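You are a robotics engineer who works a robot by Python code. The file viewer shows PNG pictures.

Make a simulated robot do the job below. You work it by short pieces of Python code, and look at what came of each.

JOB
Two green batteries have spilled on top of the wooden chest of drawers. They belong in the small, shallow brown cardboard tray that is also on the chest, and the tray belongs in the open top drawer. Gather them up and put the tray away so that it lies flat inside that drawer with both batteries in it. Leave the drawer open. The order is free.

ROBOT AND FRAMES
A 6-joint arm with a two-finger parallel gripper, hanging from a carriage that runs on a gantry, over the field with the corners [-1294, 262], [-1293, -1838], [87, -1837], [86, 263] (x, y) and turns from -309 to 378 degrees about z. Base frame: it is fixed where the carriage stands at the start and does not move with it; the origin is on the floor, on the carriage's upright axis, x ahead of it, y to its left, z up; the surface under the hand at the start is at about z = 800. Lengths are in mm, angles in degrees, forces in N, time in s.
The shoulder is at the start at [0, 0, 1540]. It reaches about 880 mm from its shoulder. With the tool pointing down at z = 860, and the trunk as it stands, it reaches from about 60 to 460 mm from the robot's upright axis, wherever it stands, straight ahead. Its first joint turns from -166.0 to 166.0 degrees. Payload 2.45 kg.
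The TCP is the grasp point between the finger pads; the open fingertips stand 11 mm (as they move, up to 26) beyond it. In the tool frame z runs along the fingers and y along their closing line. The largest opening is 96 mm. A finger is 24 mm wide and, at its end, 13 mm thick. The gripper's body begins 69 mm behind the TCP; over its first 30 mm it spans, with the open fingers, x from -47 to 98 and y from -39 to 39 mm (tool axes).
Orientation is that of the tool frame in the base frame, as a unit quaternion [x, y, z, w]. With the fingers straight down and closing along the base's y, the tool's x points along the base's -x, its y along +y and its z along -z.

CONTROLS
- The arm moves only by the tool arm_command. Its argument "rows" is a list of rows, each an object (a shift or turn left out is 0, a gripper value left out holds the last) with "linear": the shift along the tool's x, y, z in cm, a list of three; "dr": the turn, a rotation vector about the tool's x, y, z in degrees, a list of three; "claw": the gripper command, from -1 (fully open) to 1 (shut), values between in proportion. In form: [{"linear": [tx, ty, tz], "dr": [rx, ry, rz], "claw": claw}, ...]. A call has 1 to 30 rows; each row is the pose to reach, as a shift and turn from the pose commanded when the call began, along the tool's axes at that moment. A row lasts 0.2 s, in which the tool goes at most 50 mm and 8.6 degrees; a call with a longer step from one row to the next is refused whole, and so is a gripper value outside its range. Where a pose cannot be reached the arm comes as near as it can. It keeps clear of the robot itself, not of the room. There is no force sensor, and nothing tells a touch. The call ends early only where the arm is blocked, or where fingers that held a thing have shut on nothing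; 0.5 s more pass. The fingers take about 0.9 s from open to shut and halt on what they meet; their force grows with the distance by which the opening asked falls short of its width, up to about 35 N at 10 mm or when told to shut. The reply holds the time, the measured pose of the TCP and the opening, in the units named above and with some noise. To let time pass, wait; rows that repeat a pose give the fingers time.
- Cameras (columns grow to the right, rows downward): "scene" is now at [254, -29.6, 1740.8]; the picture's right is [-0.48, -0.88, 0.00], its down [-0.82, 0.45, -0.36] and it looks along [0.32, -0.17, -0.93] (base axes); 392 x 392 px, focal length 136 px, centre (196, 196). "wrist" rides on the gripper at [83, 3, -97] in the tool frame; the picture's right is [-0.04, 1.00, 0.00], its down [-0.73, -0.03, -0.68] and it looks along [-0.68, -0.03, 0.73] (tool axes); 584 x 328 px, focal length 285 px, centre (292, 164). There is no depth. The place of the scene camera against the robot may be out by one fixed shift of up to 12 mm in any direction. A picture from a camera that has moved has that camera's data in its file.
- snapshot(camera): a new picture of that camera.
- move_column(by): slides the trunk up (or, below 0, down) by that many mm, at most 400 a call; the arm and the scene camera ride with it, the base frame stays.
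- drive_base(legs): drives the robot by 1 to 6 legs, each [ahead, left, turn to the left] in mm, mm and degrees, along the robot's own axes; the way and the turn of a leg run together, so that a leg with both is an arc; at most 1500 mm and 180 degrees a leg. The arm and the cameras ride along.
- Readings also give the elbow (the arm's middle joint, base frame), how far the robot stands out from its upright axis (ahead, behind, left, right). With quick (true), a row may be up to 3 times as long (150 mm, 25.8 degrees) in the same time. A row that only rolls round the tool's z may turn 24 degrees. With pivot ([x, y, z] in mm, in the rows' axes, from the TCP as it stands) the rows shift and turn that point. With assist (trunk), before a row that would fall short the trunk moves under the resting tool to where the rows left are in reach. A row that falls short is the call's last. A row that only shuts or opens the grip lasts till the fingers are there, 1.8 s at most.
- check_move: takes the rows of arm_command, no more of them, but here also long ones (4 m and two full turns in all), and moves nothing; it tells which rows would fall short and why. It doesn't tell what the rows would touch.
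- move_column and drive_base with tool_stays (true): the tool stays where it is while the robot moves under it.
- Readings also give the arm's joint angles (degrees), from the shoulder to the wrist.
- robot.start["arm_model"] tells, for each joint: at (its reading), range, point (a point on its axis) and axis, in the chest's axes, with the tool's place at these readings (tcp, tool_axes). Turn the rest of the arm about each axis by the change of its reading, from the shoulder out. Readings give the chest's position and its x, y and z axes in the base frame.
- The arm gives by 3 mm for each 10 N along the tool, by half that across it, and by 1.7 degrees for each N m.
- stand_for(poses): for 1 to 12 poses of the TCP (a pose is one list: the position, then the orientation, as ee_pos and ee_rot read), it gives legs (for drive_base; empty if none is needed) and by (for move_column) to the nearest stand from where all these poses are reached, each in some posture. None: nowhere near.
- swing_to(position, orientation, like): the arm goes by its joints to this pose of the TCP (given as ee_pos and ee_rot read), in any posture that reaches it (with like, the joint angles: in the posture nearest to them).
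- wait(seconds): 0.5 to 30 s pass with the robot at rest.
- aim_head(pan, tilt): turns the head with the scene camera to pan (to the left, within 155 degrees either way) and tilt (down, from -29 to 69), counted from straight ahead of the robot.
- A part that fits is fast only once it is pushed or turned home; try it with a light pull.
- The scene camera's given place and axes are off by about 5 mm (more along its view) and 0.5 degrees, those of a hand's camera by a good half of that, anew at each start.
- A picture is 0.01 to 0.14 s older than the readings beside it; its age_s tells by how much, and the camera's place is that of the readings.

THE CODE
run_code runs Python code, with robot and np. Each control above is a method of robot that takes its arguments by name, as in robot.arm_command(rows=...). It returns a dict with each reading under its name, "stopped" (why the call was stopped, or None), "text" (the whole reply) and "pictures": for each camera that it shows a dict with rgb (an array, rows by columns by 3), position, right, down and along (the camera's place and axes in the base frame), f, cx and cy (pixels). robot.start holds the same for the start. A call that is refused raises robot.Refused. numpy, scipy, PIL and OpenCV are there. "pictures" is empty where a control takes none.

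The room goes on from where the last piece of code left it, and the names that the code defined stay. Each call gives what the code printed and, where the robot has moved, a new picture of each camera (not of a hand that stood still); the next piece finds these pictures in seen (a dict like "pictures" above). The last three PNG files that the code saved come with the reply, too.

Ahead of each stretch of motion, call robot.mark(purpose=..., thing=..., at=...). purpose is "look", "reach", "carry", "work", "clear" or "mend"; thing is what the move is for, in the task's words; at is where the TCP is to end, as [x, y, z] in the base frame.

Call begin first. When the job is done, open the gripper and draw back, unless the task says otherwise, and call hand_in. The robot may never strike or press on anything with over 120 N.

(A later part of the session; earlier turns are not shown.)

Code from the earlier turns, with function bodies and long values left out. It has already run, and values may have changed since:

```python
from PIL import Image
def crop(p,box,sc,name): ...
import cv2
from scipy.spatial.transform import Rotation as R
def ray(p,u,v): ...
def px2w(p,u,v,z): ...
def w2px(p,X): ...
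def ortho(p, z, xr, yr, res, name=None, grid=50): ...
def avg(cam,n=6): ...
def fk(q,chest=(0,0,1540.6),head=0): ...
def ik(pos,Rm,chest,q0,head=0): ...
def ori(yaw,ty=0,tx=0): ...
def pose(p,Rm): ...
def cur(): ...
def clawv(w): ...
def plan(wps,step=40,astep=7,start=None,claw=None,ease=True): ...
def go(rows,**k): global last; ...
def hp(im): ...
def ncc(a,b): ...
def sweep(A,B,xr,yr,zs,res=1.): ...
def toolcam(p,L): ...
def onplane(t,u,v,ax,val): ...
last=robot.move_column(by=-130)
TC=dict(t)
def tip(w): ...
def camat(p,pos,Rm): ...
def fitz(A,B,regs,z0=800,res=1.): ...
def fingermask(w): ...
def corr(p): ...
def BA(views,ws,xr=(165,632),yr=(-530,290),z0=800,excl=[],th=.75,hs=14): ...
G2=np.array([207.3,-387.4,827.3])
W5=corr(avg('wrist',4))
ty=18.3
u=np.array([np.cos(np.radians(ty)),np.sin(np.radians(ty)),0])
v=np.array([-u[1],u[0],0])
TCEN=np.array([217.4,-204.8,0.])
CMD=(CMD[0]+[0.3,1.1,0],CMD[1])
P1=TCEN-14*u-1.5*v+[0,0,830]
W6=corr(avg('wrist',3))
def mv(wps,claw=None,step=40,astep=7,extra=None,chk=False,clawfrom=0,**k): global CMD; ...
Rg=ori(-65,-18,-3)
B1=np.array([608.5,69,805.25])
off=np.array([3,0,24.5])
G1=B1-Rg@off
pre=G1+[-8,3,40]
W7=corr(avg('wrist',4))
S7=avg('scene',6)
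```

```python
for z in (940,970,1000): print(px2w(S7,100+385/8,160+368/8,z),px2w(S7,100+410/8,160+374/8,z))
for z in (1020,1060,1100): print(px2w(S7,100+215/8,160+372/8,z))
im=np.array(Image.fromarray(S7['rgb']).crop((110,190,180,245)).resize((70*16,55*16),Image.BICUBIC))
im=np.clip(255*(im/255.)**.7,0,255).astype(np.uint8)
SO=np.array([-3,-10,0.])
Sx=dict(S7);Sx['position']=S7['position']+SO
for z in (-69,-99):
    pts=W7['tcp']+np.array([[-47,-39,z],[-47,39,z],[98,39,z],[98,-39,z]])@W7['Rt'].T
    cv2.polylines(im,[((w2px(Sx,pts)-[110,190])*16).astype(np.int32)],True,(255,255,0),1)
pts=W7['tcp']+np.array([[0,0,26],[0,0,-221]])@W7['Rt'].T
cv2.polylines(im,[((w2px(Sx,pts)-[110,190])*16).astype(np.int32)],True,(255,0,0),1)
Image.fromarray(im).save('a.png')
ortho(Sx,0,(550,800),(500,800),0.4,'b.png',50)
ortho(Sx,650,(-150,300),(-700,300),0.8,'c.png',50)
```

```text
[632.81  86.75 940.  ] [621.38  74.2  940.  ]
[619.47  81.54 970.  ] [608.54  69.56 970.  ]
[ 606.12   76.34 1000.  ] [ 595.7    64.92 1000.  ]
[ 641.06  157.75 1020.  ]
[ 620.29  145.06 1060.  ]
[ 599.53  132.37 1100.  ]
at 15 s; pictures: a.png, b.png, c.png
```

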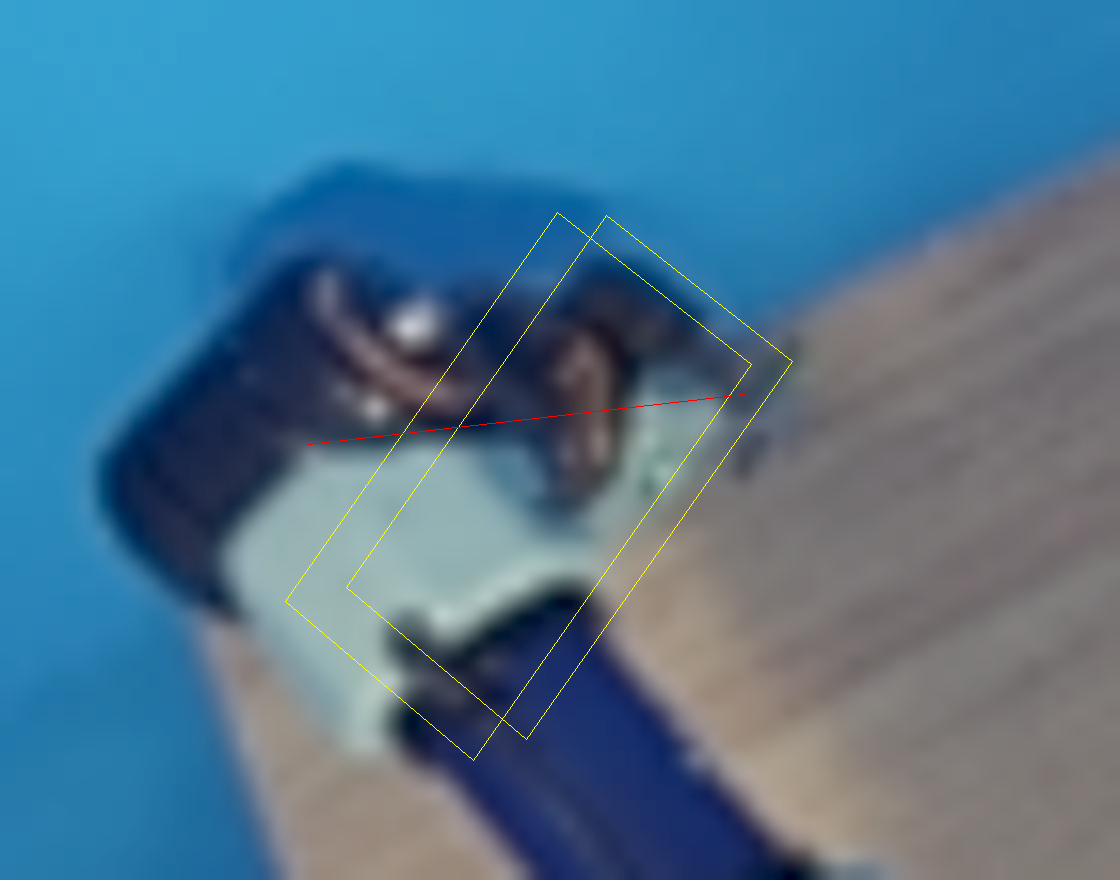

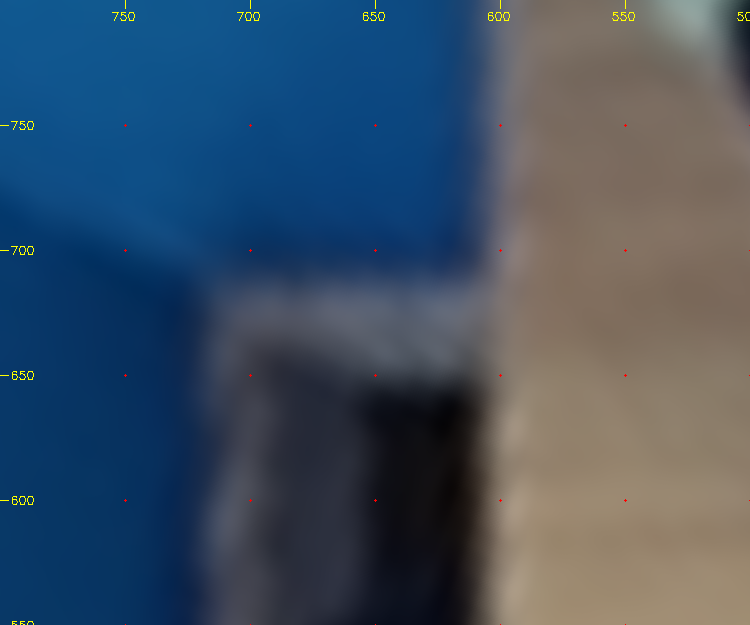

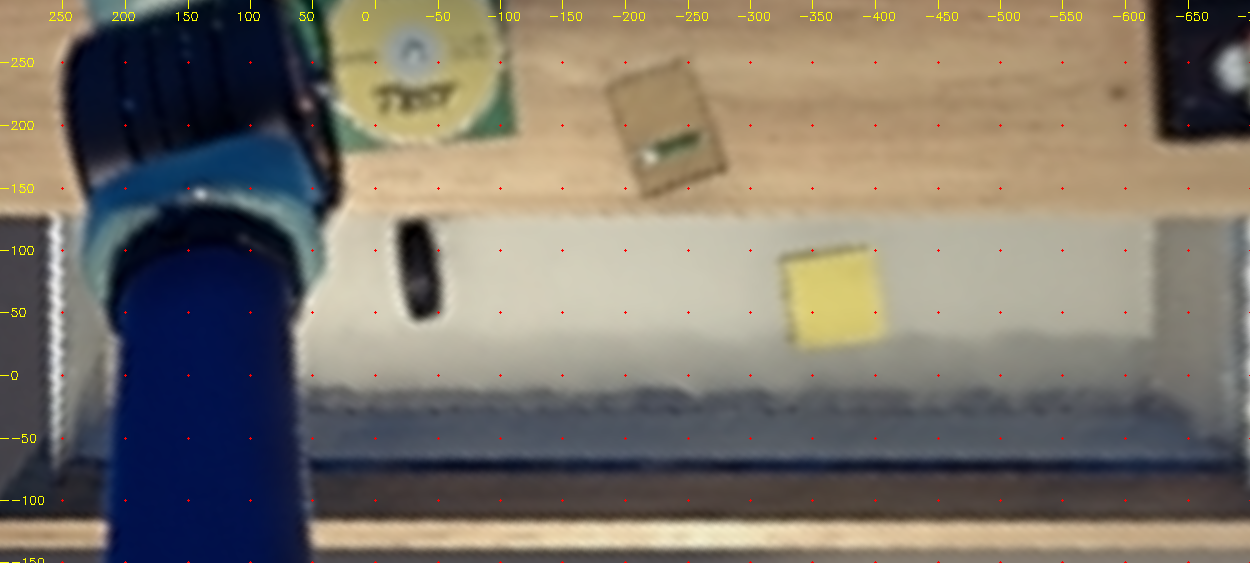

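```python
CMD=(CMD[0]+[-1.3,1.0,0.3],CMD[1])
Rg=ori(-61,-16,-2)
B1=np.array([610,65.3,805.25])
off=np.array([3,0,23.4])
G1=B1-Rg@off
print(G1,'body corner',G1+Rg@[-47,39,-69],'low tip',G1+Rg@[12,-25,26],G1+Rg@[12,5,26])
robot.mark(purpose="reach",thing="green battery",at=G1.tolist())
mv([(G1+[-1,1,18],Rg),(G1,Rg)],step=15,extra=[clawv(28),1])
W8=corr(avg('wrist',4));print(W8['tcp'])
def cropg(p,box,sc,name,g=.7):
    q=dict(p);q['rgb']=np.clip(255*(p['rgb']/255.)**g,0,255).astype(np.uint8);crop(q,box,sc,name)
cropg(W8,(212,60,372,200),6,'a.png')
```

```text
[607.56  68.02 828.56] body corner [651.91  62.7  909.15] low tip [584.45  60.21 799.4 ] [610.68  74.75 800.45]
None t: 17.3
ee_pos: [608.1, 66.4, 829.8]
ee_rot: [0.506, 0.851, -0.055, 0.127]
gripper_width: 10.0
joint angles: [-13.2, 30.2, 0.0, 51.5, -15.1, -75.8, 77.5]
elbow: [281.9, 47.9, 1123.5]
joints allow a turn about the tool's z of: [90.0, -250.0]
trunk travel left (down, up): [-444.0, 158.0]
robot x, y, heading: [79.9, -1.3, 0.2]
stan
err [ 0.54 -1.62  1.24] [ 0.18  0.1  -0.19]
[608.6   65.82 828.23]
at 17 s; pictures: scene, wrist, a.png
```

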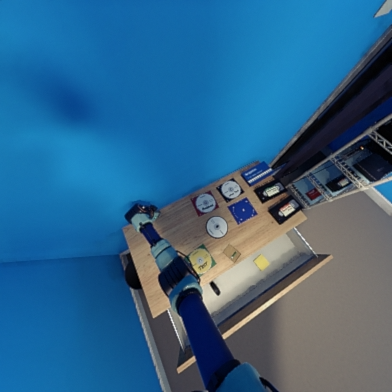

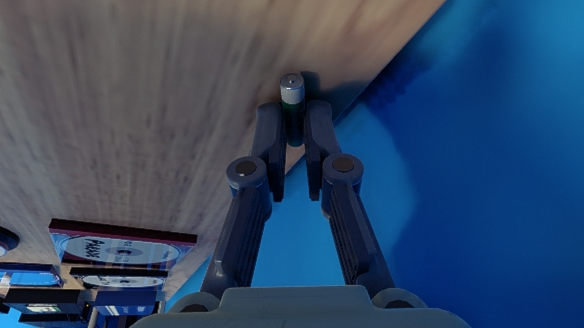

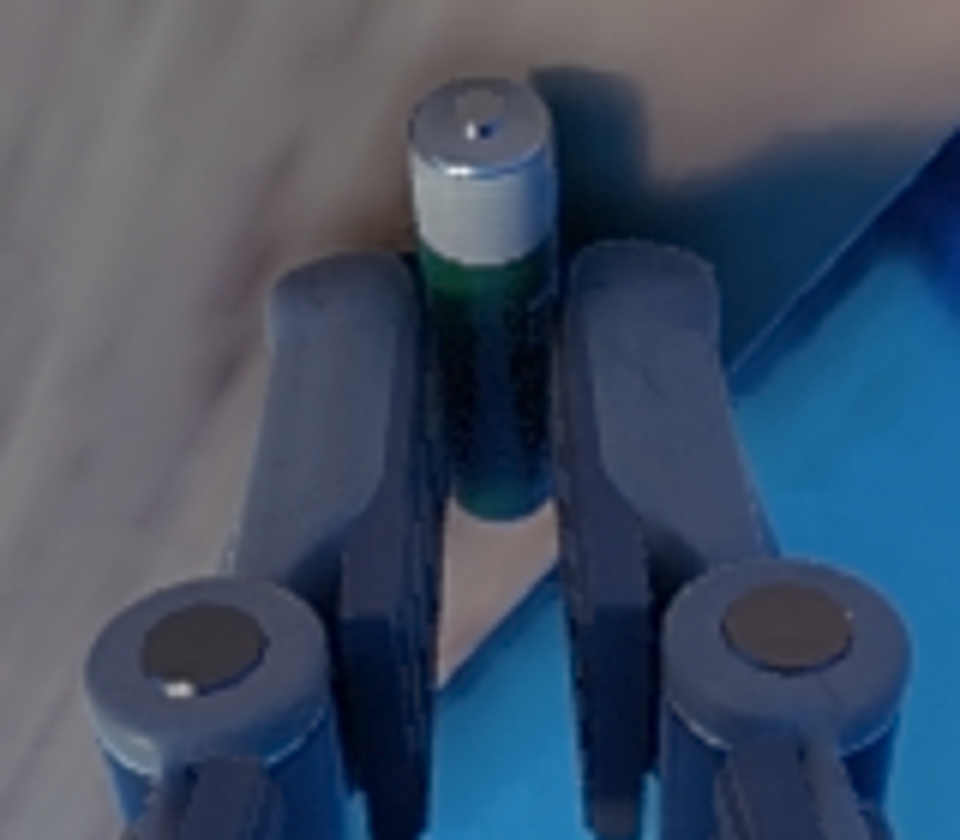

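```python
e1=px2w(W8,292.3,81,805.25);e2=px2w(W8,295.3,146.8,810.5)
off=W8['Rt'].T@(np.r_[((e1+e2)/2)[:2],805.25]-W8['tcp']);print(e1,e2,np.linalg.norm((e1-e2)[:2]),off);off[1]=0
Rp=ori(ty-90,-16,0)
P2=TCEN+14.3*u+[0,0,808.3]-Rp@off
robot.mark(purpose="carry",thing="green battery",at=P2.tolist())
mv([(G1+[-8,0,45],Rg),(G1+[-50,-15,75],Rg),(P2+[20,40,70],Rp),(P2+[0,0,30],Rp)],step=42)
W9=corr(avg('wrist',4));print(W9['tcp'])
ortho(W9,812,(150,300),(-280,-130),0.2,'a.png',10)
crop(W9,(172,0,412,180),5,'b.png')
```

```text
[599.68  83.18 805.25] [619.77  46.37 810.5 ] 41.930281971736655 [ 4.89 -0.29 22.51]
None t: 20.6
ee_pos: [230.5, -199.8, 862.7]
ee_rot: [0.579, 0.803, -0.081, 0.112]
gripper_width: 10.0
joint angles: [47.4, -24.4, 0.0, 121.9, -6.5, -83.0, 24.2]
elbow: [3.8, 83.4, 1072.6]
joints allow a turn about the tool's z of: [140.0, -190.0]
trunk travel left (down, up): [-444.0, 158.0]
robot x, y, heading: [79.9, -1.3, 0.2]
sta
err [-0.01 -0.92  1.42] [0.09 0.05 0.11]
[ 231.05 -199.32  861.56]
at 21 s; pictures: scene, wrist, a.png, b.png
```

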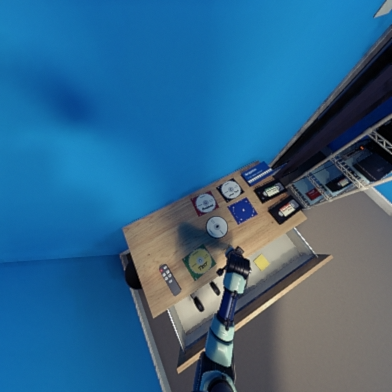

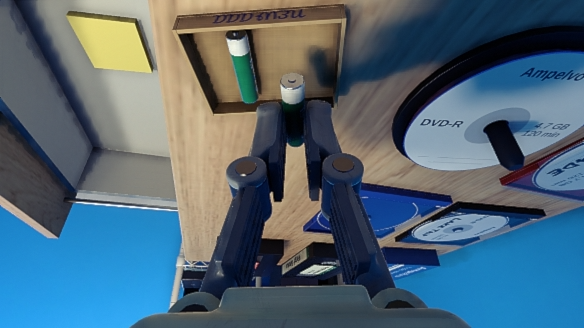

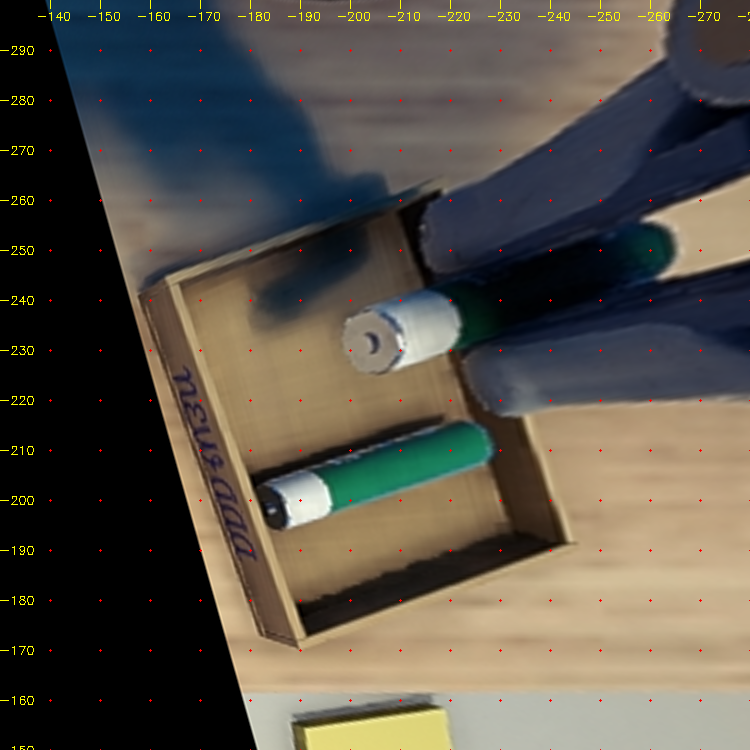

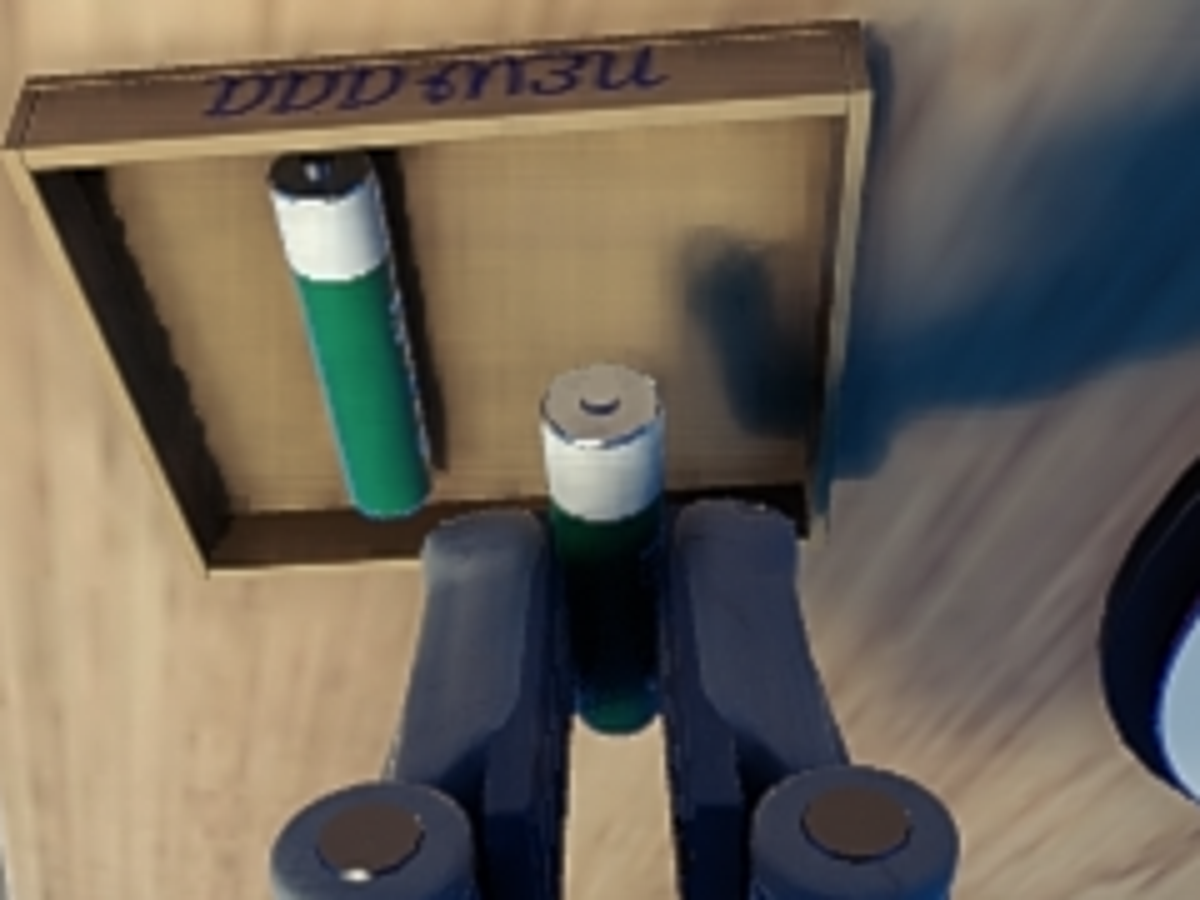

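```python
robot.mark(purpose="carry",thing="green battery",at=P2.tolist())
Rp=ori(19-90,-16,0)
mv([(P2+[-0.3,0,-1.0],Rp)],step=15,extra=[1,clawv(15)])
W10=corr(avg('wrist',4));S10=avg('scene',6);print(W10['tcp'])
crop(W10,(152,20,412,200),5,'a.png')
cropg(W5,(0,0,240,328),4,'b.png')
cropg(W9,(0,0,240,328),4,'c.png')
```

```text
None t: 22.0
ee_pos: [231.3, -200.7, 830.0]
ee_rot: [0.577, 0.805, -0.081, 0.111]
gripper_width: 15.1
joint angles: [47.4, -23.9, 0.0, 115.6, -6.6, -77.1, 24.4]
elbow: [7.2, 81.0, 1073.0]
joints allow a turn about the tool's z of: [140.0, -190.0]
trunk travel left (down, up): [-444.0, 158.0]
robot x, y, heading: [79.9, -1.3, 0.2]
sta
err [ 1.09 -1.82 -0.28] [ 0.15  0.19 -0.28]
[ 232.17 -200.23  830.78]
at 22 s; pictures: scene, wrist, a.png, b.png, c.png
```

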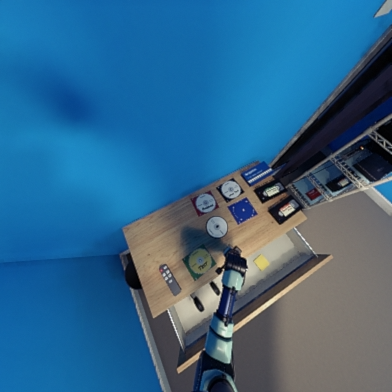

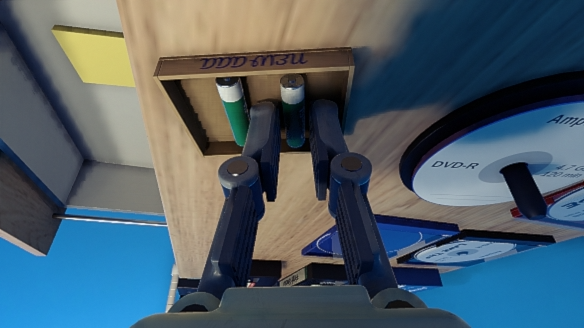

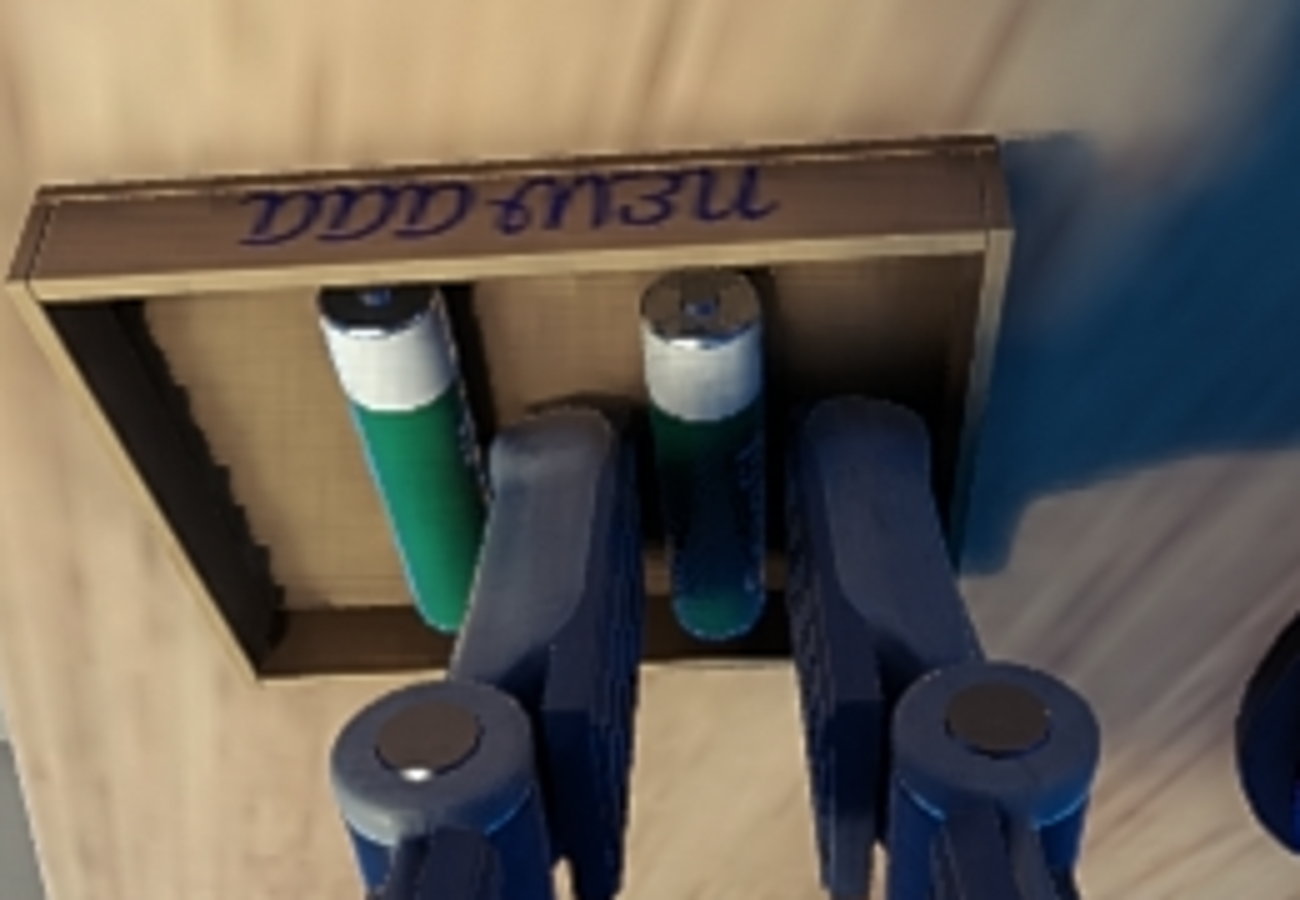

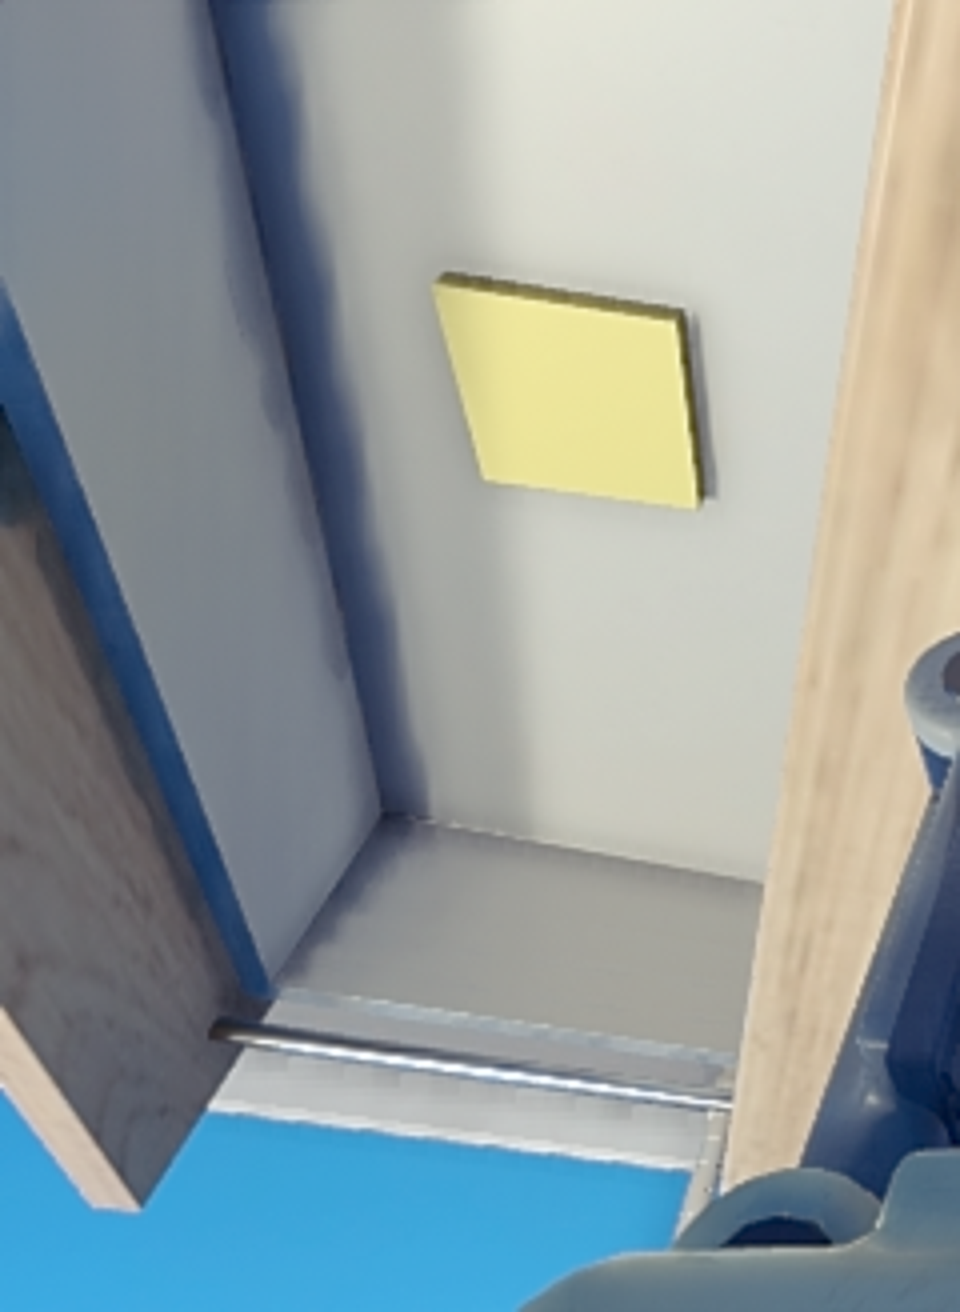

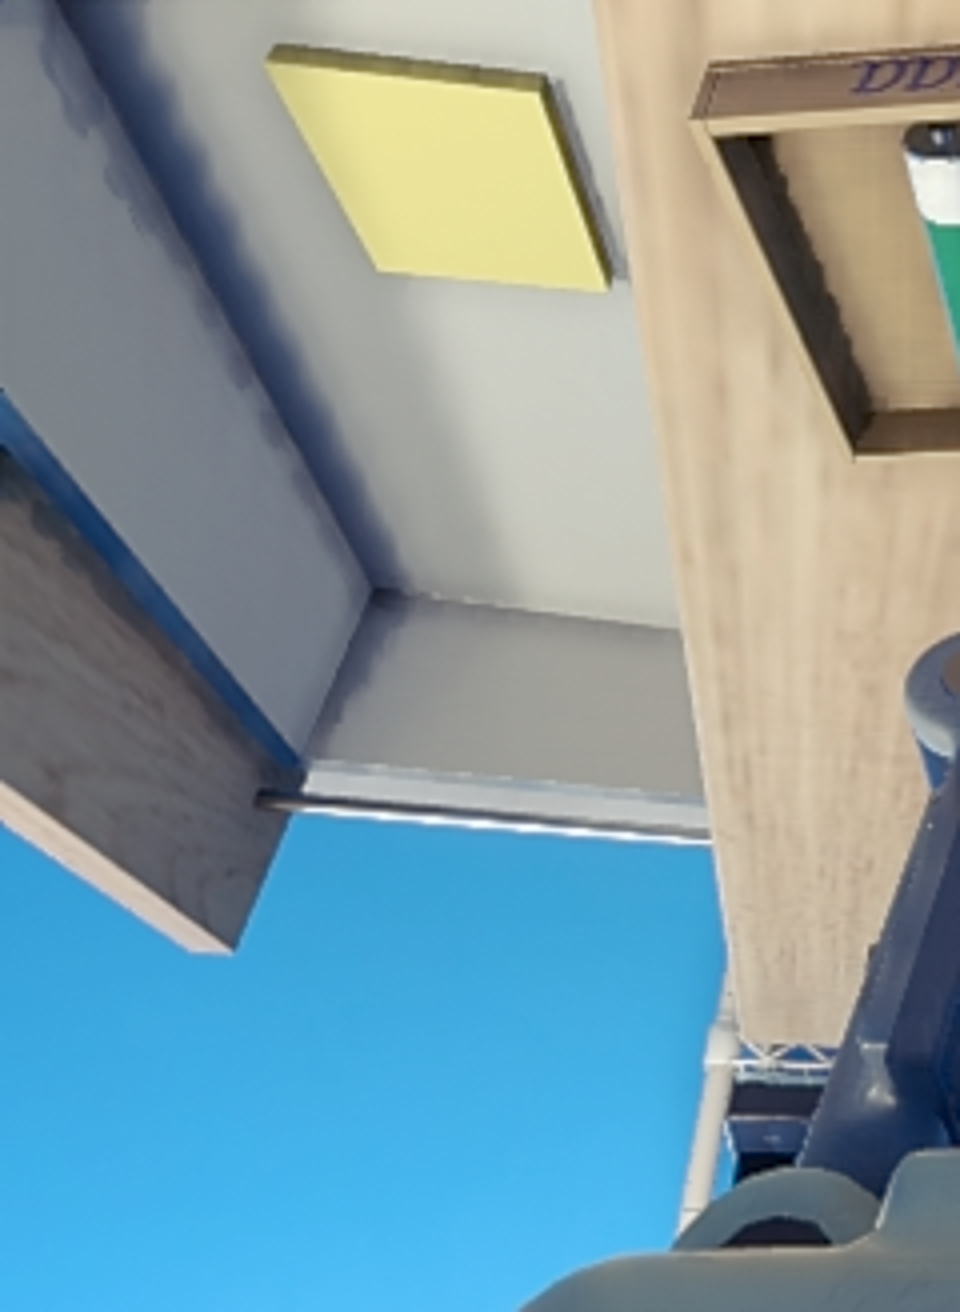

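```python
def tri(obs):
    A=np.zeros((3,3));b=np.zeros(3)
    for p,u_,v_ in obs:
        o,d=ray(p,u_,v_);d=d/np.linalg.norm(d);M=np.eye(3)-np.outer(d,d);A+=M;b+=M@o
    X=np.linalg.solve(A,b)
    return X,np.array([np.linalg.norm(w2px(p,X)-[u_,v_]) for p,u_,v_ in obs])
c5=np.array([(432,285),(678,323),(697,509),(483,479)])/4
c9=np.array([(265,63),(541,93),(610,292),(378,270)])/4
for a,b in zip(c5,c9): print(tri([(W5,*a),(W9,*b)]))
for z in (635,640,645,650,655,660):
    for Wv,c in ((W5,c5),(W9,c9)):
        X=np.array([px2w(Wv,*a,z) for a in c]);print(z,X.mean(0),np.linalg.norm(X-np.roll(X,1,0),axis=1))
    for Sv in (S7,):
        Sx=dict(Sv);Sx['position']=Sv['position']+SO
        im=Sv['rgb'].astype(float);sub=im[250:275,250:275];wgt=np.clip(sub[...,1]-sub[...,2]-50,0,30)*(sub[...,0]-sub[...,1]<15)
        yy,xx=np.mgrid[250:275,250:275]+.5
        print('   scene',px2w(Sx,(xx*wgt).sum()/wgt.sum(),(yy*wgt).sum()/wgt.sum(),z))
print('floor corner',tri([(W5,381/4,812/4),(W9,373/4,587/4)]))
print('inner top',tri([(W5,268/4,992/4),(W9,300/4,765/4)]))
print('front top',tri([(W5,142/4,1210/4),(W9,235/4,952/4)]))
# lines along y: intersect the planes of the wrist and scene views
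def xz(p1,u1,v1,p2,X2):
    o,d=ray(p1,u1,v1);o2=p2['position'];d2=np.array(X2)-o2
    t_=np.linalg.solve(np.array([[d[0],-d2[0]],[d[2],-d2[2]]]),(o2-o)[[0,2]]);return o+d*t_[0]
print('floor edge',xz(W5,280/4,340/4,Sx,[-27,-300,650]),'inner top',xz(W5,130/4,615/4,Sx,[-68,-300,650]),'front top',xz(W5,70/4,1110/4,Sx,[-116,-300,650]))
print('tray in scene',px2w(Sx,*w2px(Sx,[197.5,-233,650]),812))
```

```text
(array([   2.54, -359.81,  606.91]), array([0.6 , 0.71]))
(array([  78.24, -349.  ,  605.83]), array([0.58, 0.68]))
(array([  87.82, -426.89,  603.71]), array([0.19, 0.2 ]))
(array([  13.81, -433.23,  608.88]), array([0.58, 0.65]))
635 [  56.64 -371.39  635.  ] [69.87 70.77 70.2  70.09]
635 [  58.54 -366.12  635.  ] [69.48 70.32 69.91 70.77]
   scene [  57.12 -371.96  635.  ]
640 [  58.51 -367.7   640.  ] [68.79 69.68 69.12 69.01]
640 [  60.91 -361.63  640.  ] [68.31 69.14 68.73 69.58]
   scene [  58.53 -370.25  640.  ]
645 [  60.39 -364.    645.  ] [67.72 68.59 68.04 67.93]
645 [  63.28 -357.13  645.  ] [67.15 67.96 67.56 68.39]
   scene [  59.93 -368.55  645.  ]
650 [  62.26 -360.3   650.  ] [66.64 67.5  66.96 66.85]
650 [  65.65 -352.63  650.  ] [65.98 66.78 66.39 67.2 ]
   scene [  61.34 -366.85  650.  ]
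655 [  64.13 -356.61  655.  ] [65.56 66.41 65.88 65.77]
655 [  68.03 -348.13  655.  ] [64.81 65.6  65.21 66.01]
   scene [  62.74 -365.14  655.  ]
660 [  66.   -352.91  660.  ] [64.49 65.32 64.8  64.69]
660 [  70.4  -343.64  660.  ] [63.65 64.42 64.04 64.83]
   scene [  64.15 -363.44  660.  ]
floor corner (array([ -55.27, -674.8 ,  593.97]), array([0.42, 0.43]))
inner top (array([ -47.67, -660.53,  700.93]), array([0.53, 0.53]))
front top (array([ -59.94, -701.03,  776.4 ]), array([0.62, 0.6 ]))
floor edge [ -37.33 -385.61  622.3 ] inner top [ -47.57 -441.82  699.13] front top [ -55.14 -601.9   780.68]
tray in scene [ 220.08 -200.31  812.  ]
at 22 s; pictures: none, as the robot has not moved
```

```python
cs=np.array([px2w(W10,152+a/5,20+b/5,812) for a,b in [(5,283),(1013,228),(259,682)]]);print(cs,(cs[1]+cs[2])/2)
CMD=(CMD[0]+[1.0,-1.1,0.3],CMD[1])
ty=19.2
Rt=ori(ty-90)
GT=np.array([217.9,-204.3,819.5])
robot.mark(purpose="reach",thing="cardboard tray",at=GT.tolist())
mv([(CMD[0]+[0,0,26],CMD[1]),(GT+[5,2,42],ori(ty-90,-8)),(GT+[0,0,29],Rt)],claw=-1,clawfrom=3,step=18,astep=5)
W11=corr(avg('wrist',4));print(W11['tcp'])
ortho(W11,812,(150,300),(-280,-130),0.2,'a.png',10)
```

```text
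[[ 170.09 -191.57  812.  ]
 [ 245.48 -164.01  812.  ]
 [ 191.65 -246.79  812.  ]] [ 218.56 -205.4   812.  ]
None t: 23.7
ee_pos: [218.9, -204.4, 847.7]
ee_rot: [0.578, 0.816, 0.002, 0.002]
gripper_width: 96.0
joint angles: [56.2, -15.5, 0.0, 114.3, 0.3, -98.8, 14.5]
elbow: [47.0, 50.3, 1057.9]
joints allow a turn about the tool's z of: [150.0, -180.0]
trunk travel left (down, up): [-444.0, 158.0]
robot x, y, heading: [79.9, -1.3, 0.2]
stan
err [ 1.  -0.1 -0.8] [ 0.05 -0.32  0.18]
[ 218.46 -203.63  848.11]
at 24 s; pictures: scene, wrist, a.png
```

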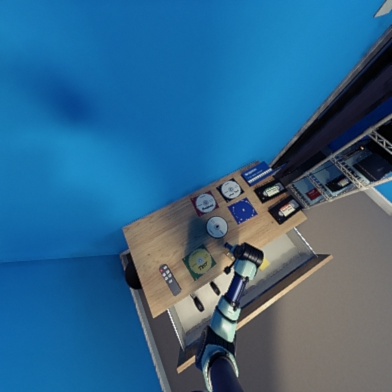

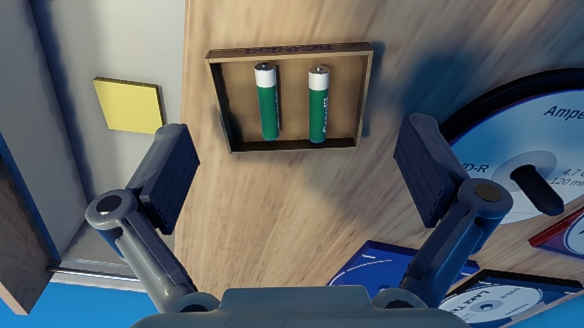

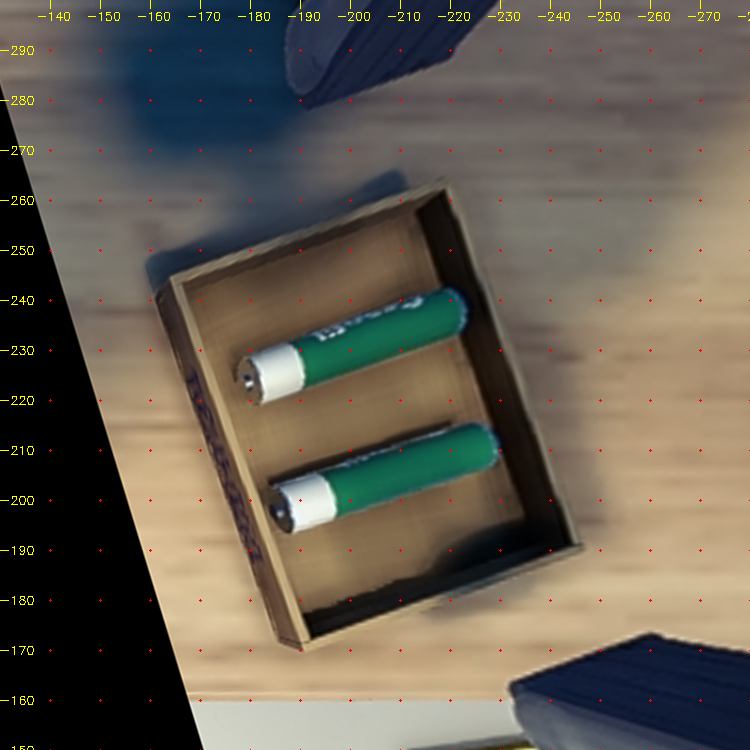

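```python
CMD=(np.array([218.5,-204.1,848.2]),CMD[1])
ty=19.6;Rt=ori(ty-90);GT=np.array([217.7,-205,819.4])
robot.mark(purpose="reach",thing="cardboard tray",at=GT.tolist())
mv([(GT,Rt)],step=15,extra=[-1,clawv(71)])
W12=corr(avg('wrist',4));L12=last;print(W12['tcp'])
crop(W12,(132,30,452,230),4,'a.png')
```

```text
None t: 25.5
ee_pos: [218.7, -204.8, 820.5]
ee_rot: [0.577, 0.816, 0.002, -0.003]
gripper_width: 80.0
joint angles: [56.3, -15.2, 0.0, 108.8, 0.0, -94.0, 14.3]
elbow: [48.9, 46.1, 1060.1]
joints allow a turn about the tool's z of: [150.0, -180.0]
trunk travel left (down, up): [-444.0, 158.0]
robot x, y, heading: [79.9, -1.3, 0.2]
sta
err [1.  0.2 1.1] [ 0.39  0.15 -0.13]
[ 217.32 -204.88  820.44]
at 26 s; pictures: scene, wrist, a.png
```

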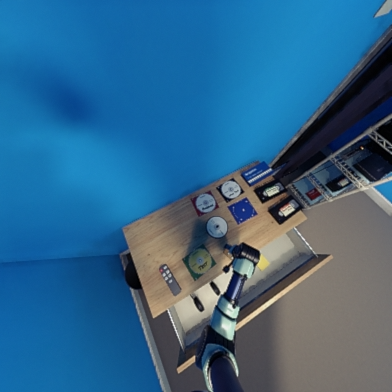

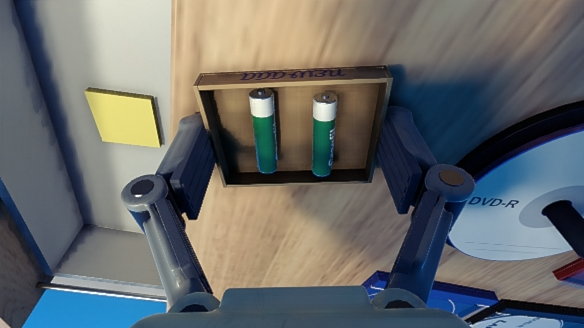

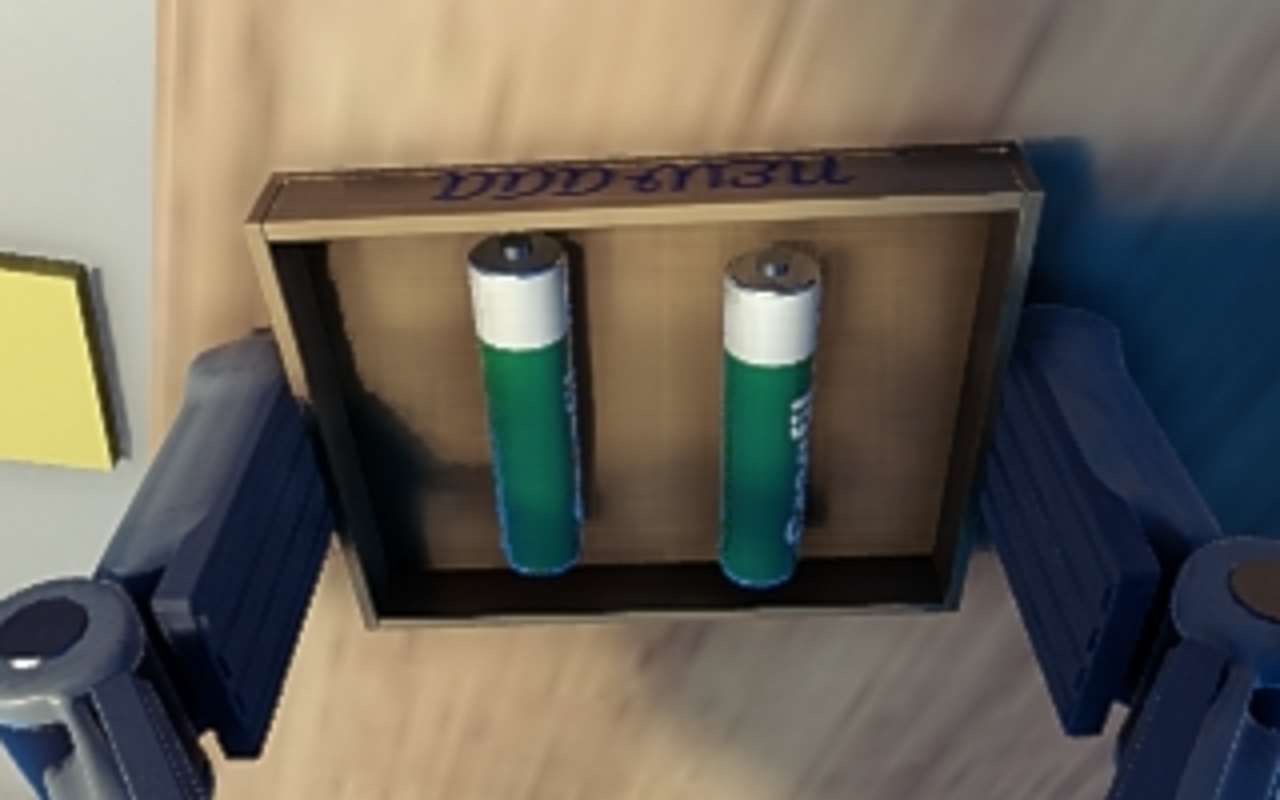

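```python
Rd=ori(-90)
D=np.array([55,-205,620.])
robot.mark(purpose="carry",thing="cardboard tray",at=D.tolist())
wp=[(GT+[0,0,45],Rt),([55,-205,865],Rd),([55,-205,815],Rd),([55,-205,680],Rd)]
rows,ab=plan(wp,24,5,start=CMD);print(np.array([a[0] for a in ab]))
assert all(a[0][2]>819 or a[0][0]<62 for a in ab)
mv(wp,step=24,astep=5)
W13=corr(avg('wrist',4));S13=avg('scene',6);L13=last;print(W13['tcp'])
cropg(W13,(0,0,584,328),2.5,'a.png')
crop(S13,(180,200,300,320),8,'b.png')
```

```text
[[ 217.7  -205.    828.83]
 [ 215.21 -205.    847.35]
 [ 195.66 -205.    859.33]
 [ 172.43 -205.    863.12]
 [ 148.91 -205.    864.56]
 [ 125.34 -205.    864.7 ]
 [ 101.81 -205.    863.37]
 [  78.57 -205.    859.66]
 [  57.97 -205.    848.97]
 [  55.   -205.    826.15]
 [  55.   -205.    802.58]
 [  55.   -205.    779.01]
 [  55.   -205.    755.43]
 [  55.   -205.    731.86]
 [  55.   -205.    708.29]
 [  55.   -205.    689.43]
 [  55.   -205.    680.  ]]
None t: 29.4
ee_pos: [53.6, -205.3, 679.7]
ee_rot: [0.707, 0.707, 0.001, -0.002]
gripper_width: 80.0
joint angles: [97.1, -14.9, 0.0, 81.1, -0.1, -66.4, -6.9]
elbow: [89.3, 54.9, 1058.0]
joints allow a turn about the tool's z of: [180.0, -160.0]
trunk travel left (down, up): [-444.0, 158.0]
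robot x, y, heading: [79.9, -1.3, 0.2]
stan
err [-1.4 -0.3 -0.3] [ 0.24  0.08 -0.  ]
[  53.8 -205.5  680.7]
at 29 s; pictures: scene, wrist, a.png, b.png
```

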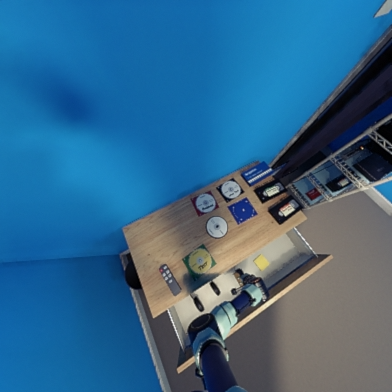

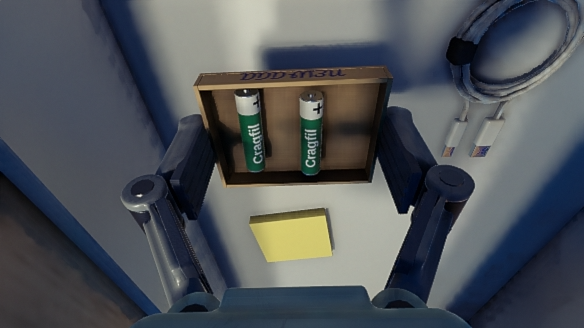

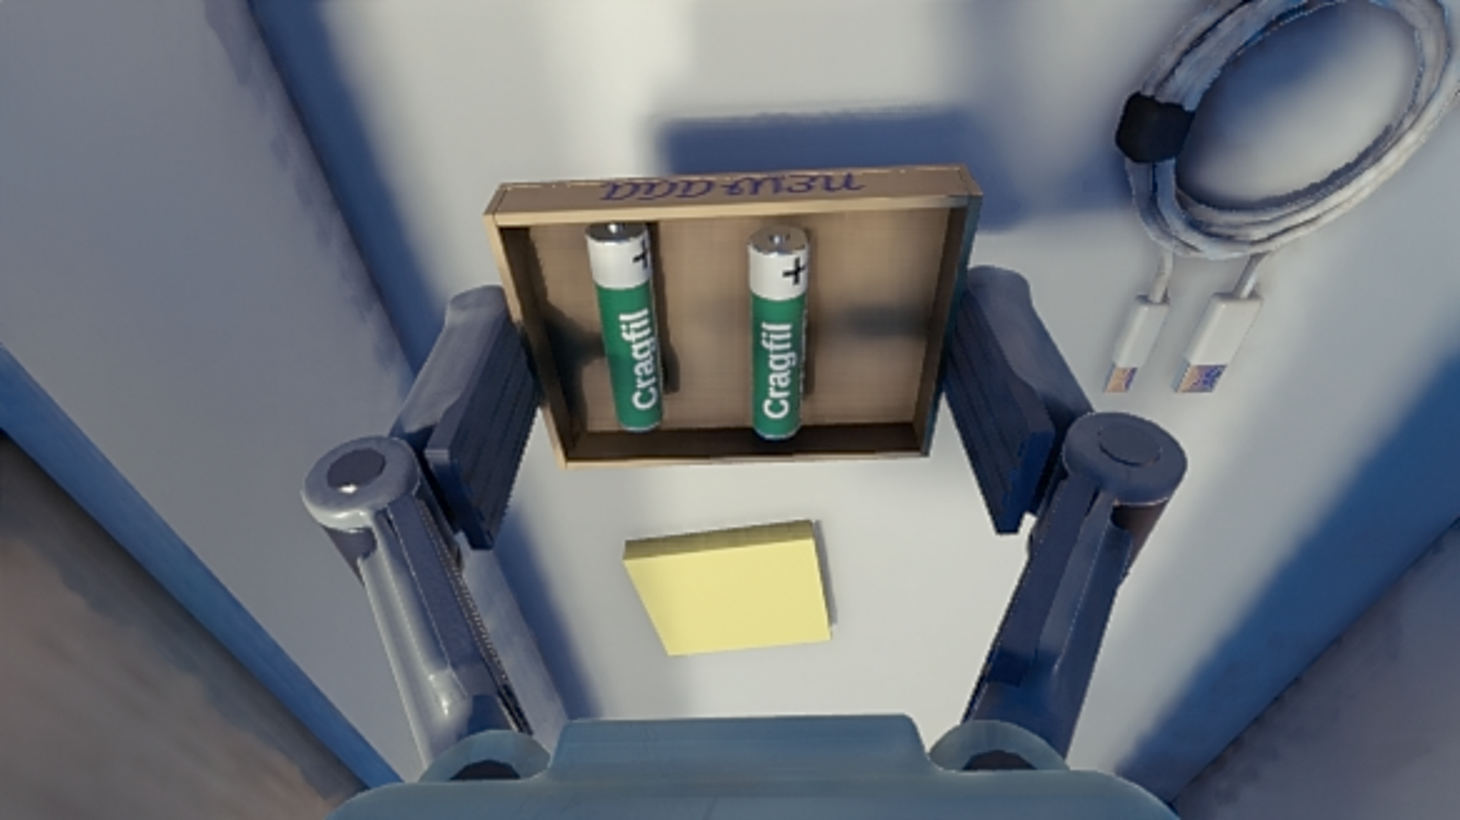

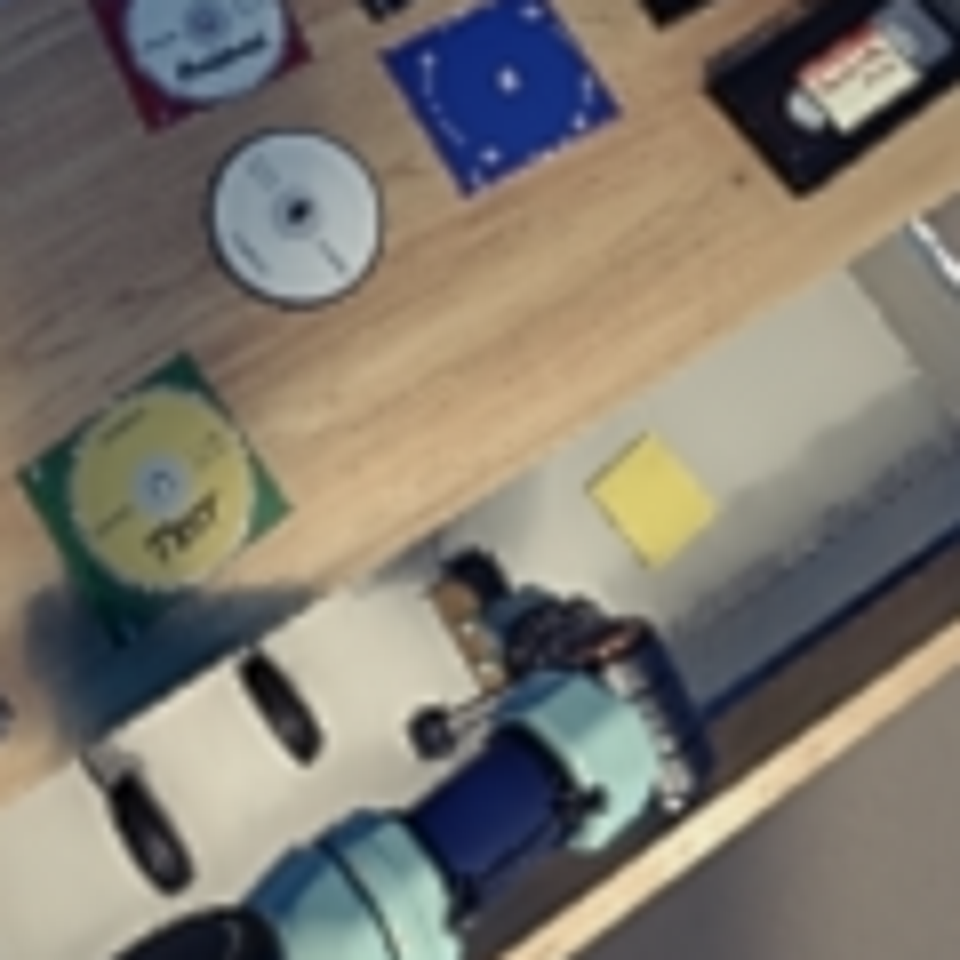

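```python
cropg(W13,(240,198,345,272),12,'a.png')
cropg(W12,(75,78,180,152),12,'b.png')
c13=np.array([(624,559),(812,537),(829,641),(670,656)])/2.5
for a,b,c in zip(c5,c9,c13): print(tri([(W5,*a),(W9,*b),(W13,*c)]))
ortho(W13,600,(-80,280),(-460,-100),0.4,'c.png',20)
```

```text
(array([   3.15, -358.99,  608.12]), array([0.62, 0.71, 0.1 ]))
(array([  78.34, -348.54,  606.87]), array([0.67, 0.69, 0.57]))
(array([  88.84, -422.86,  608.71]), array([0.33, 0.6 , 0.93]))
(array([  14.65, -431.61,  610.69]), array([0.61, 0.64, 0.15]))
at 29 s; pictures: a.png, b.png, c.png
```

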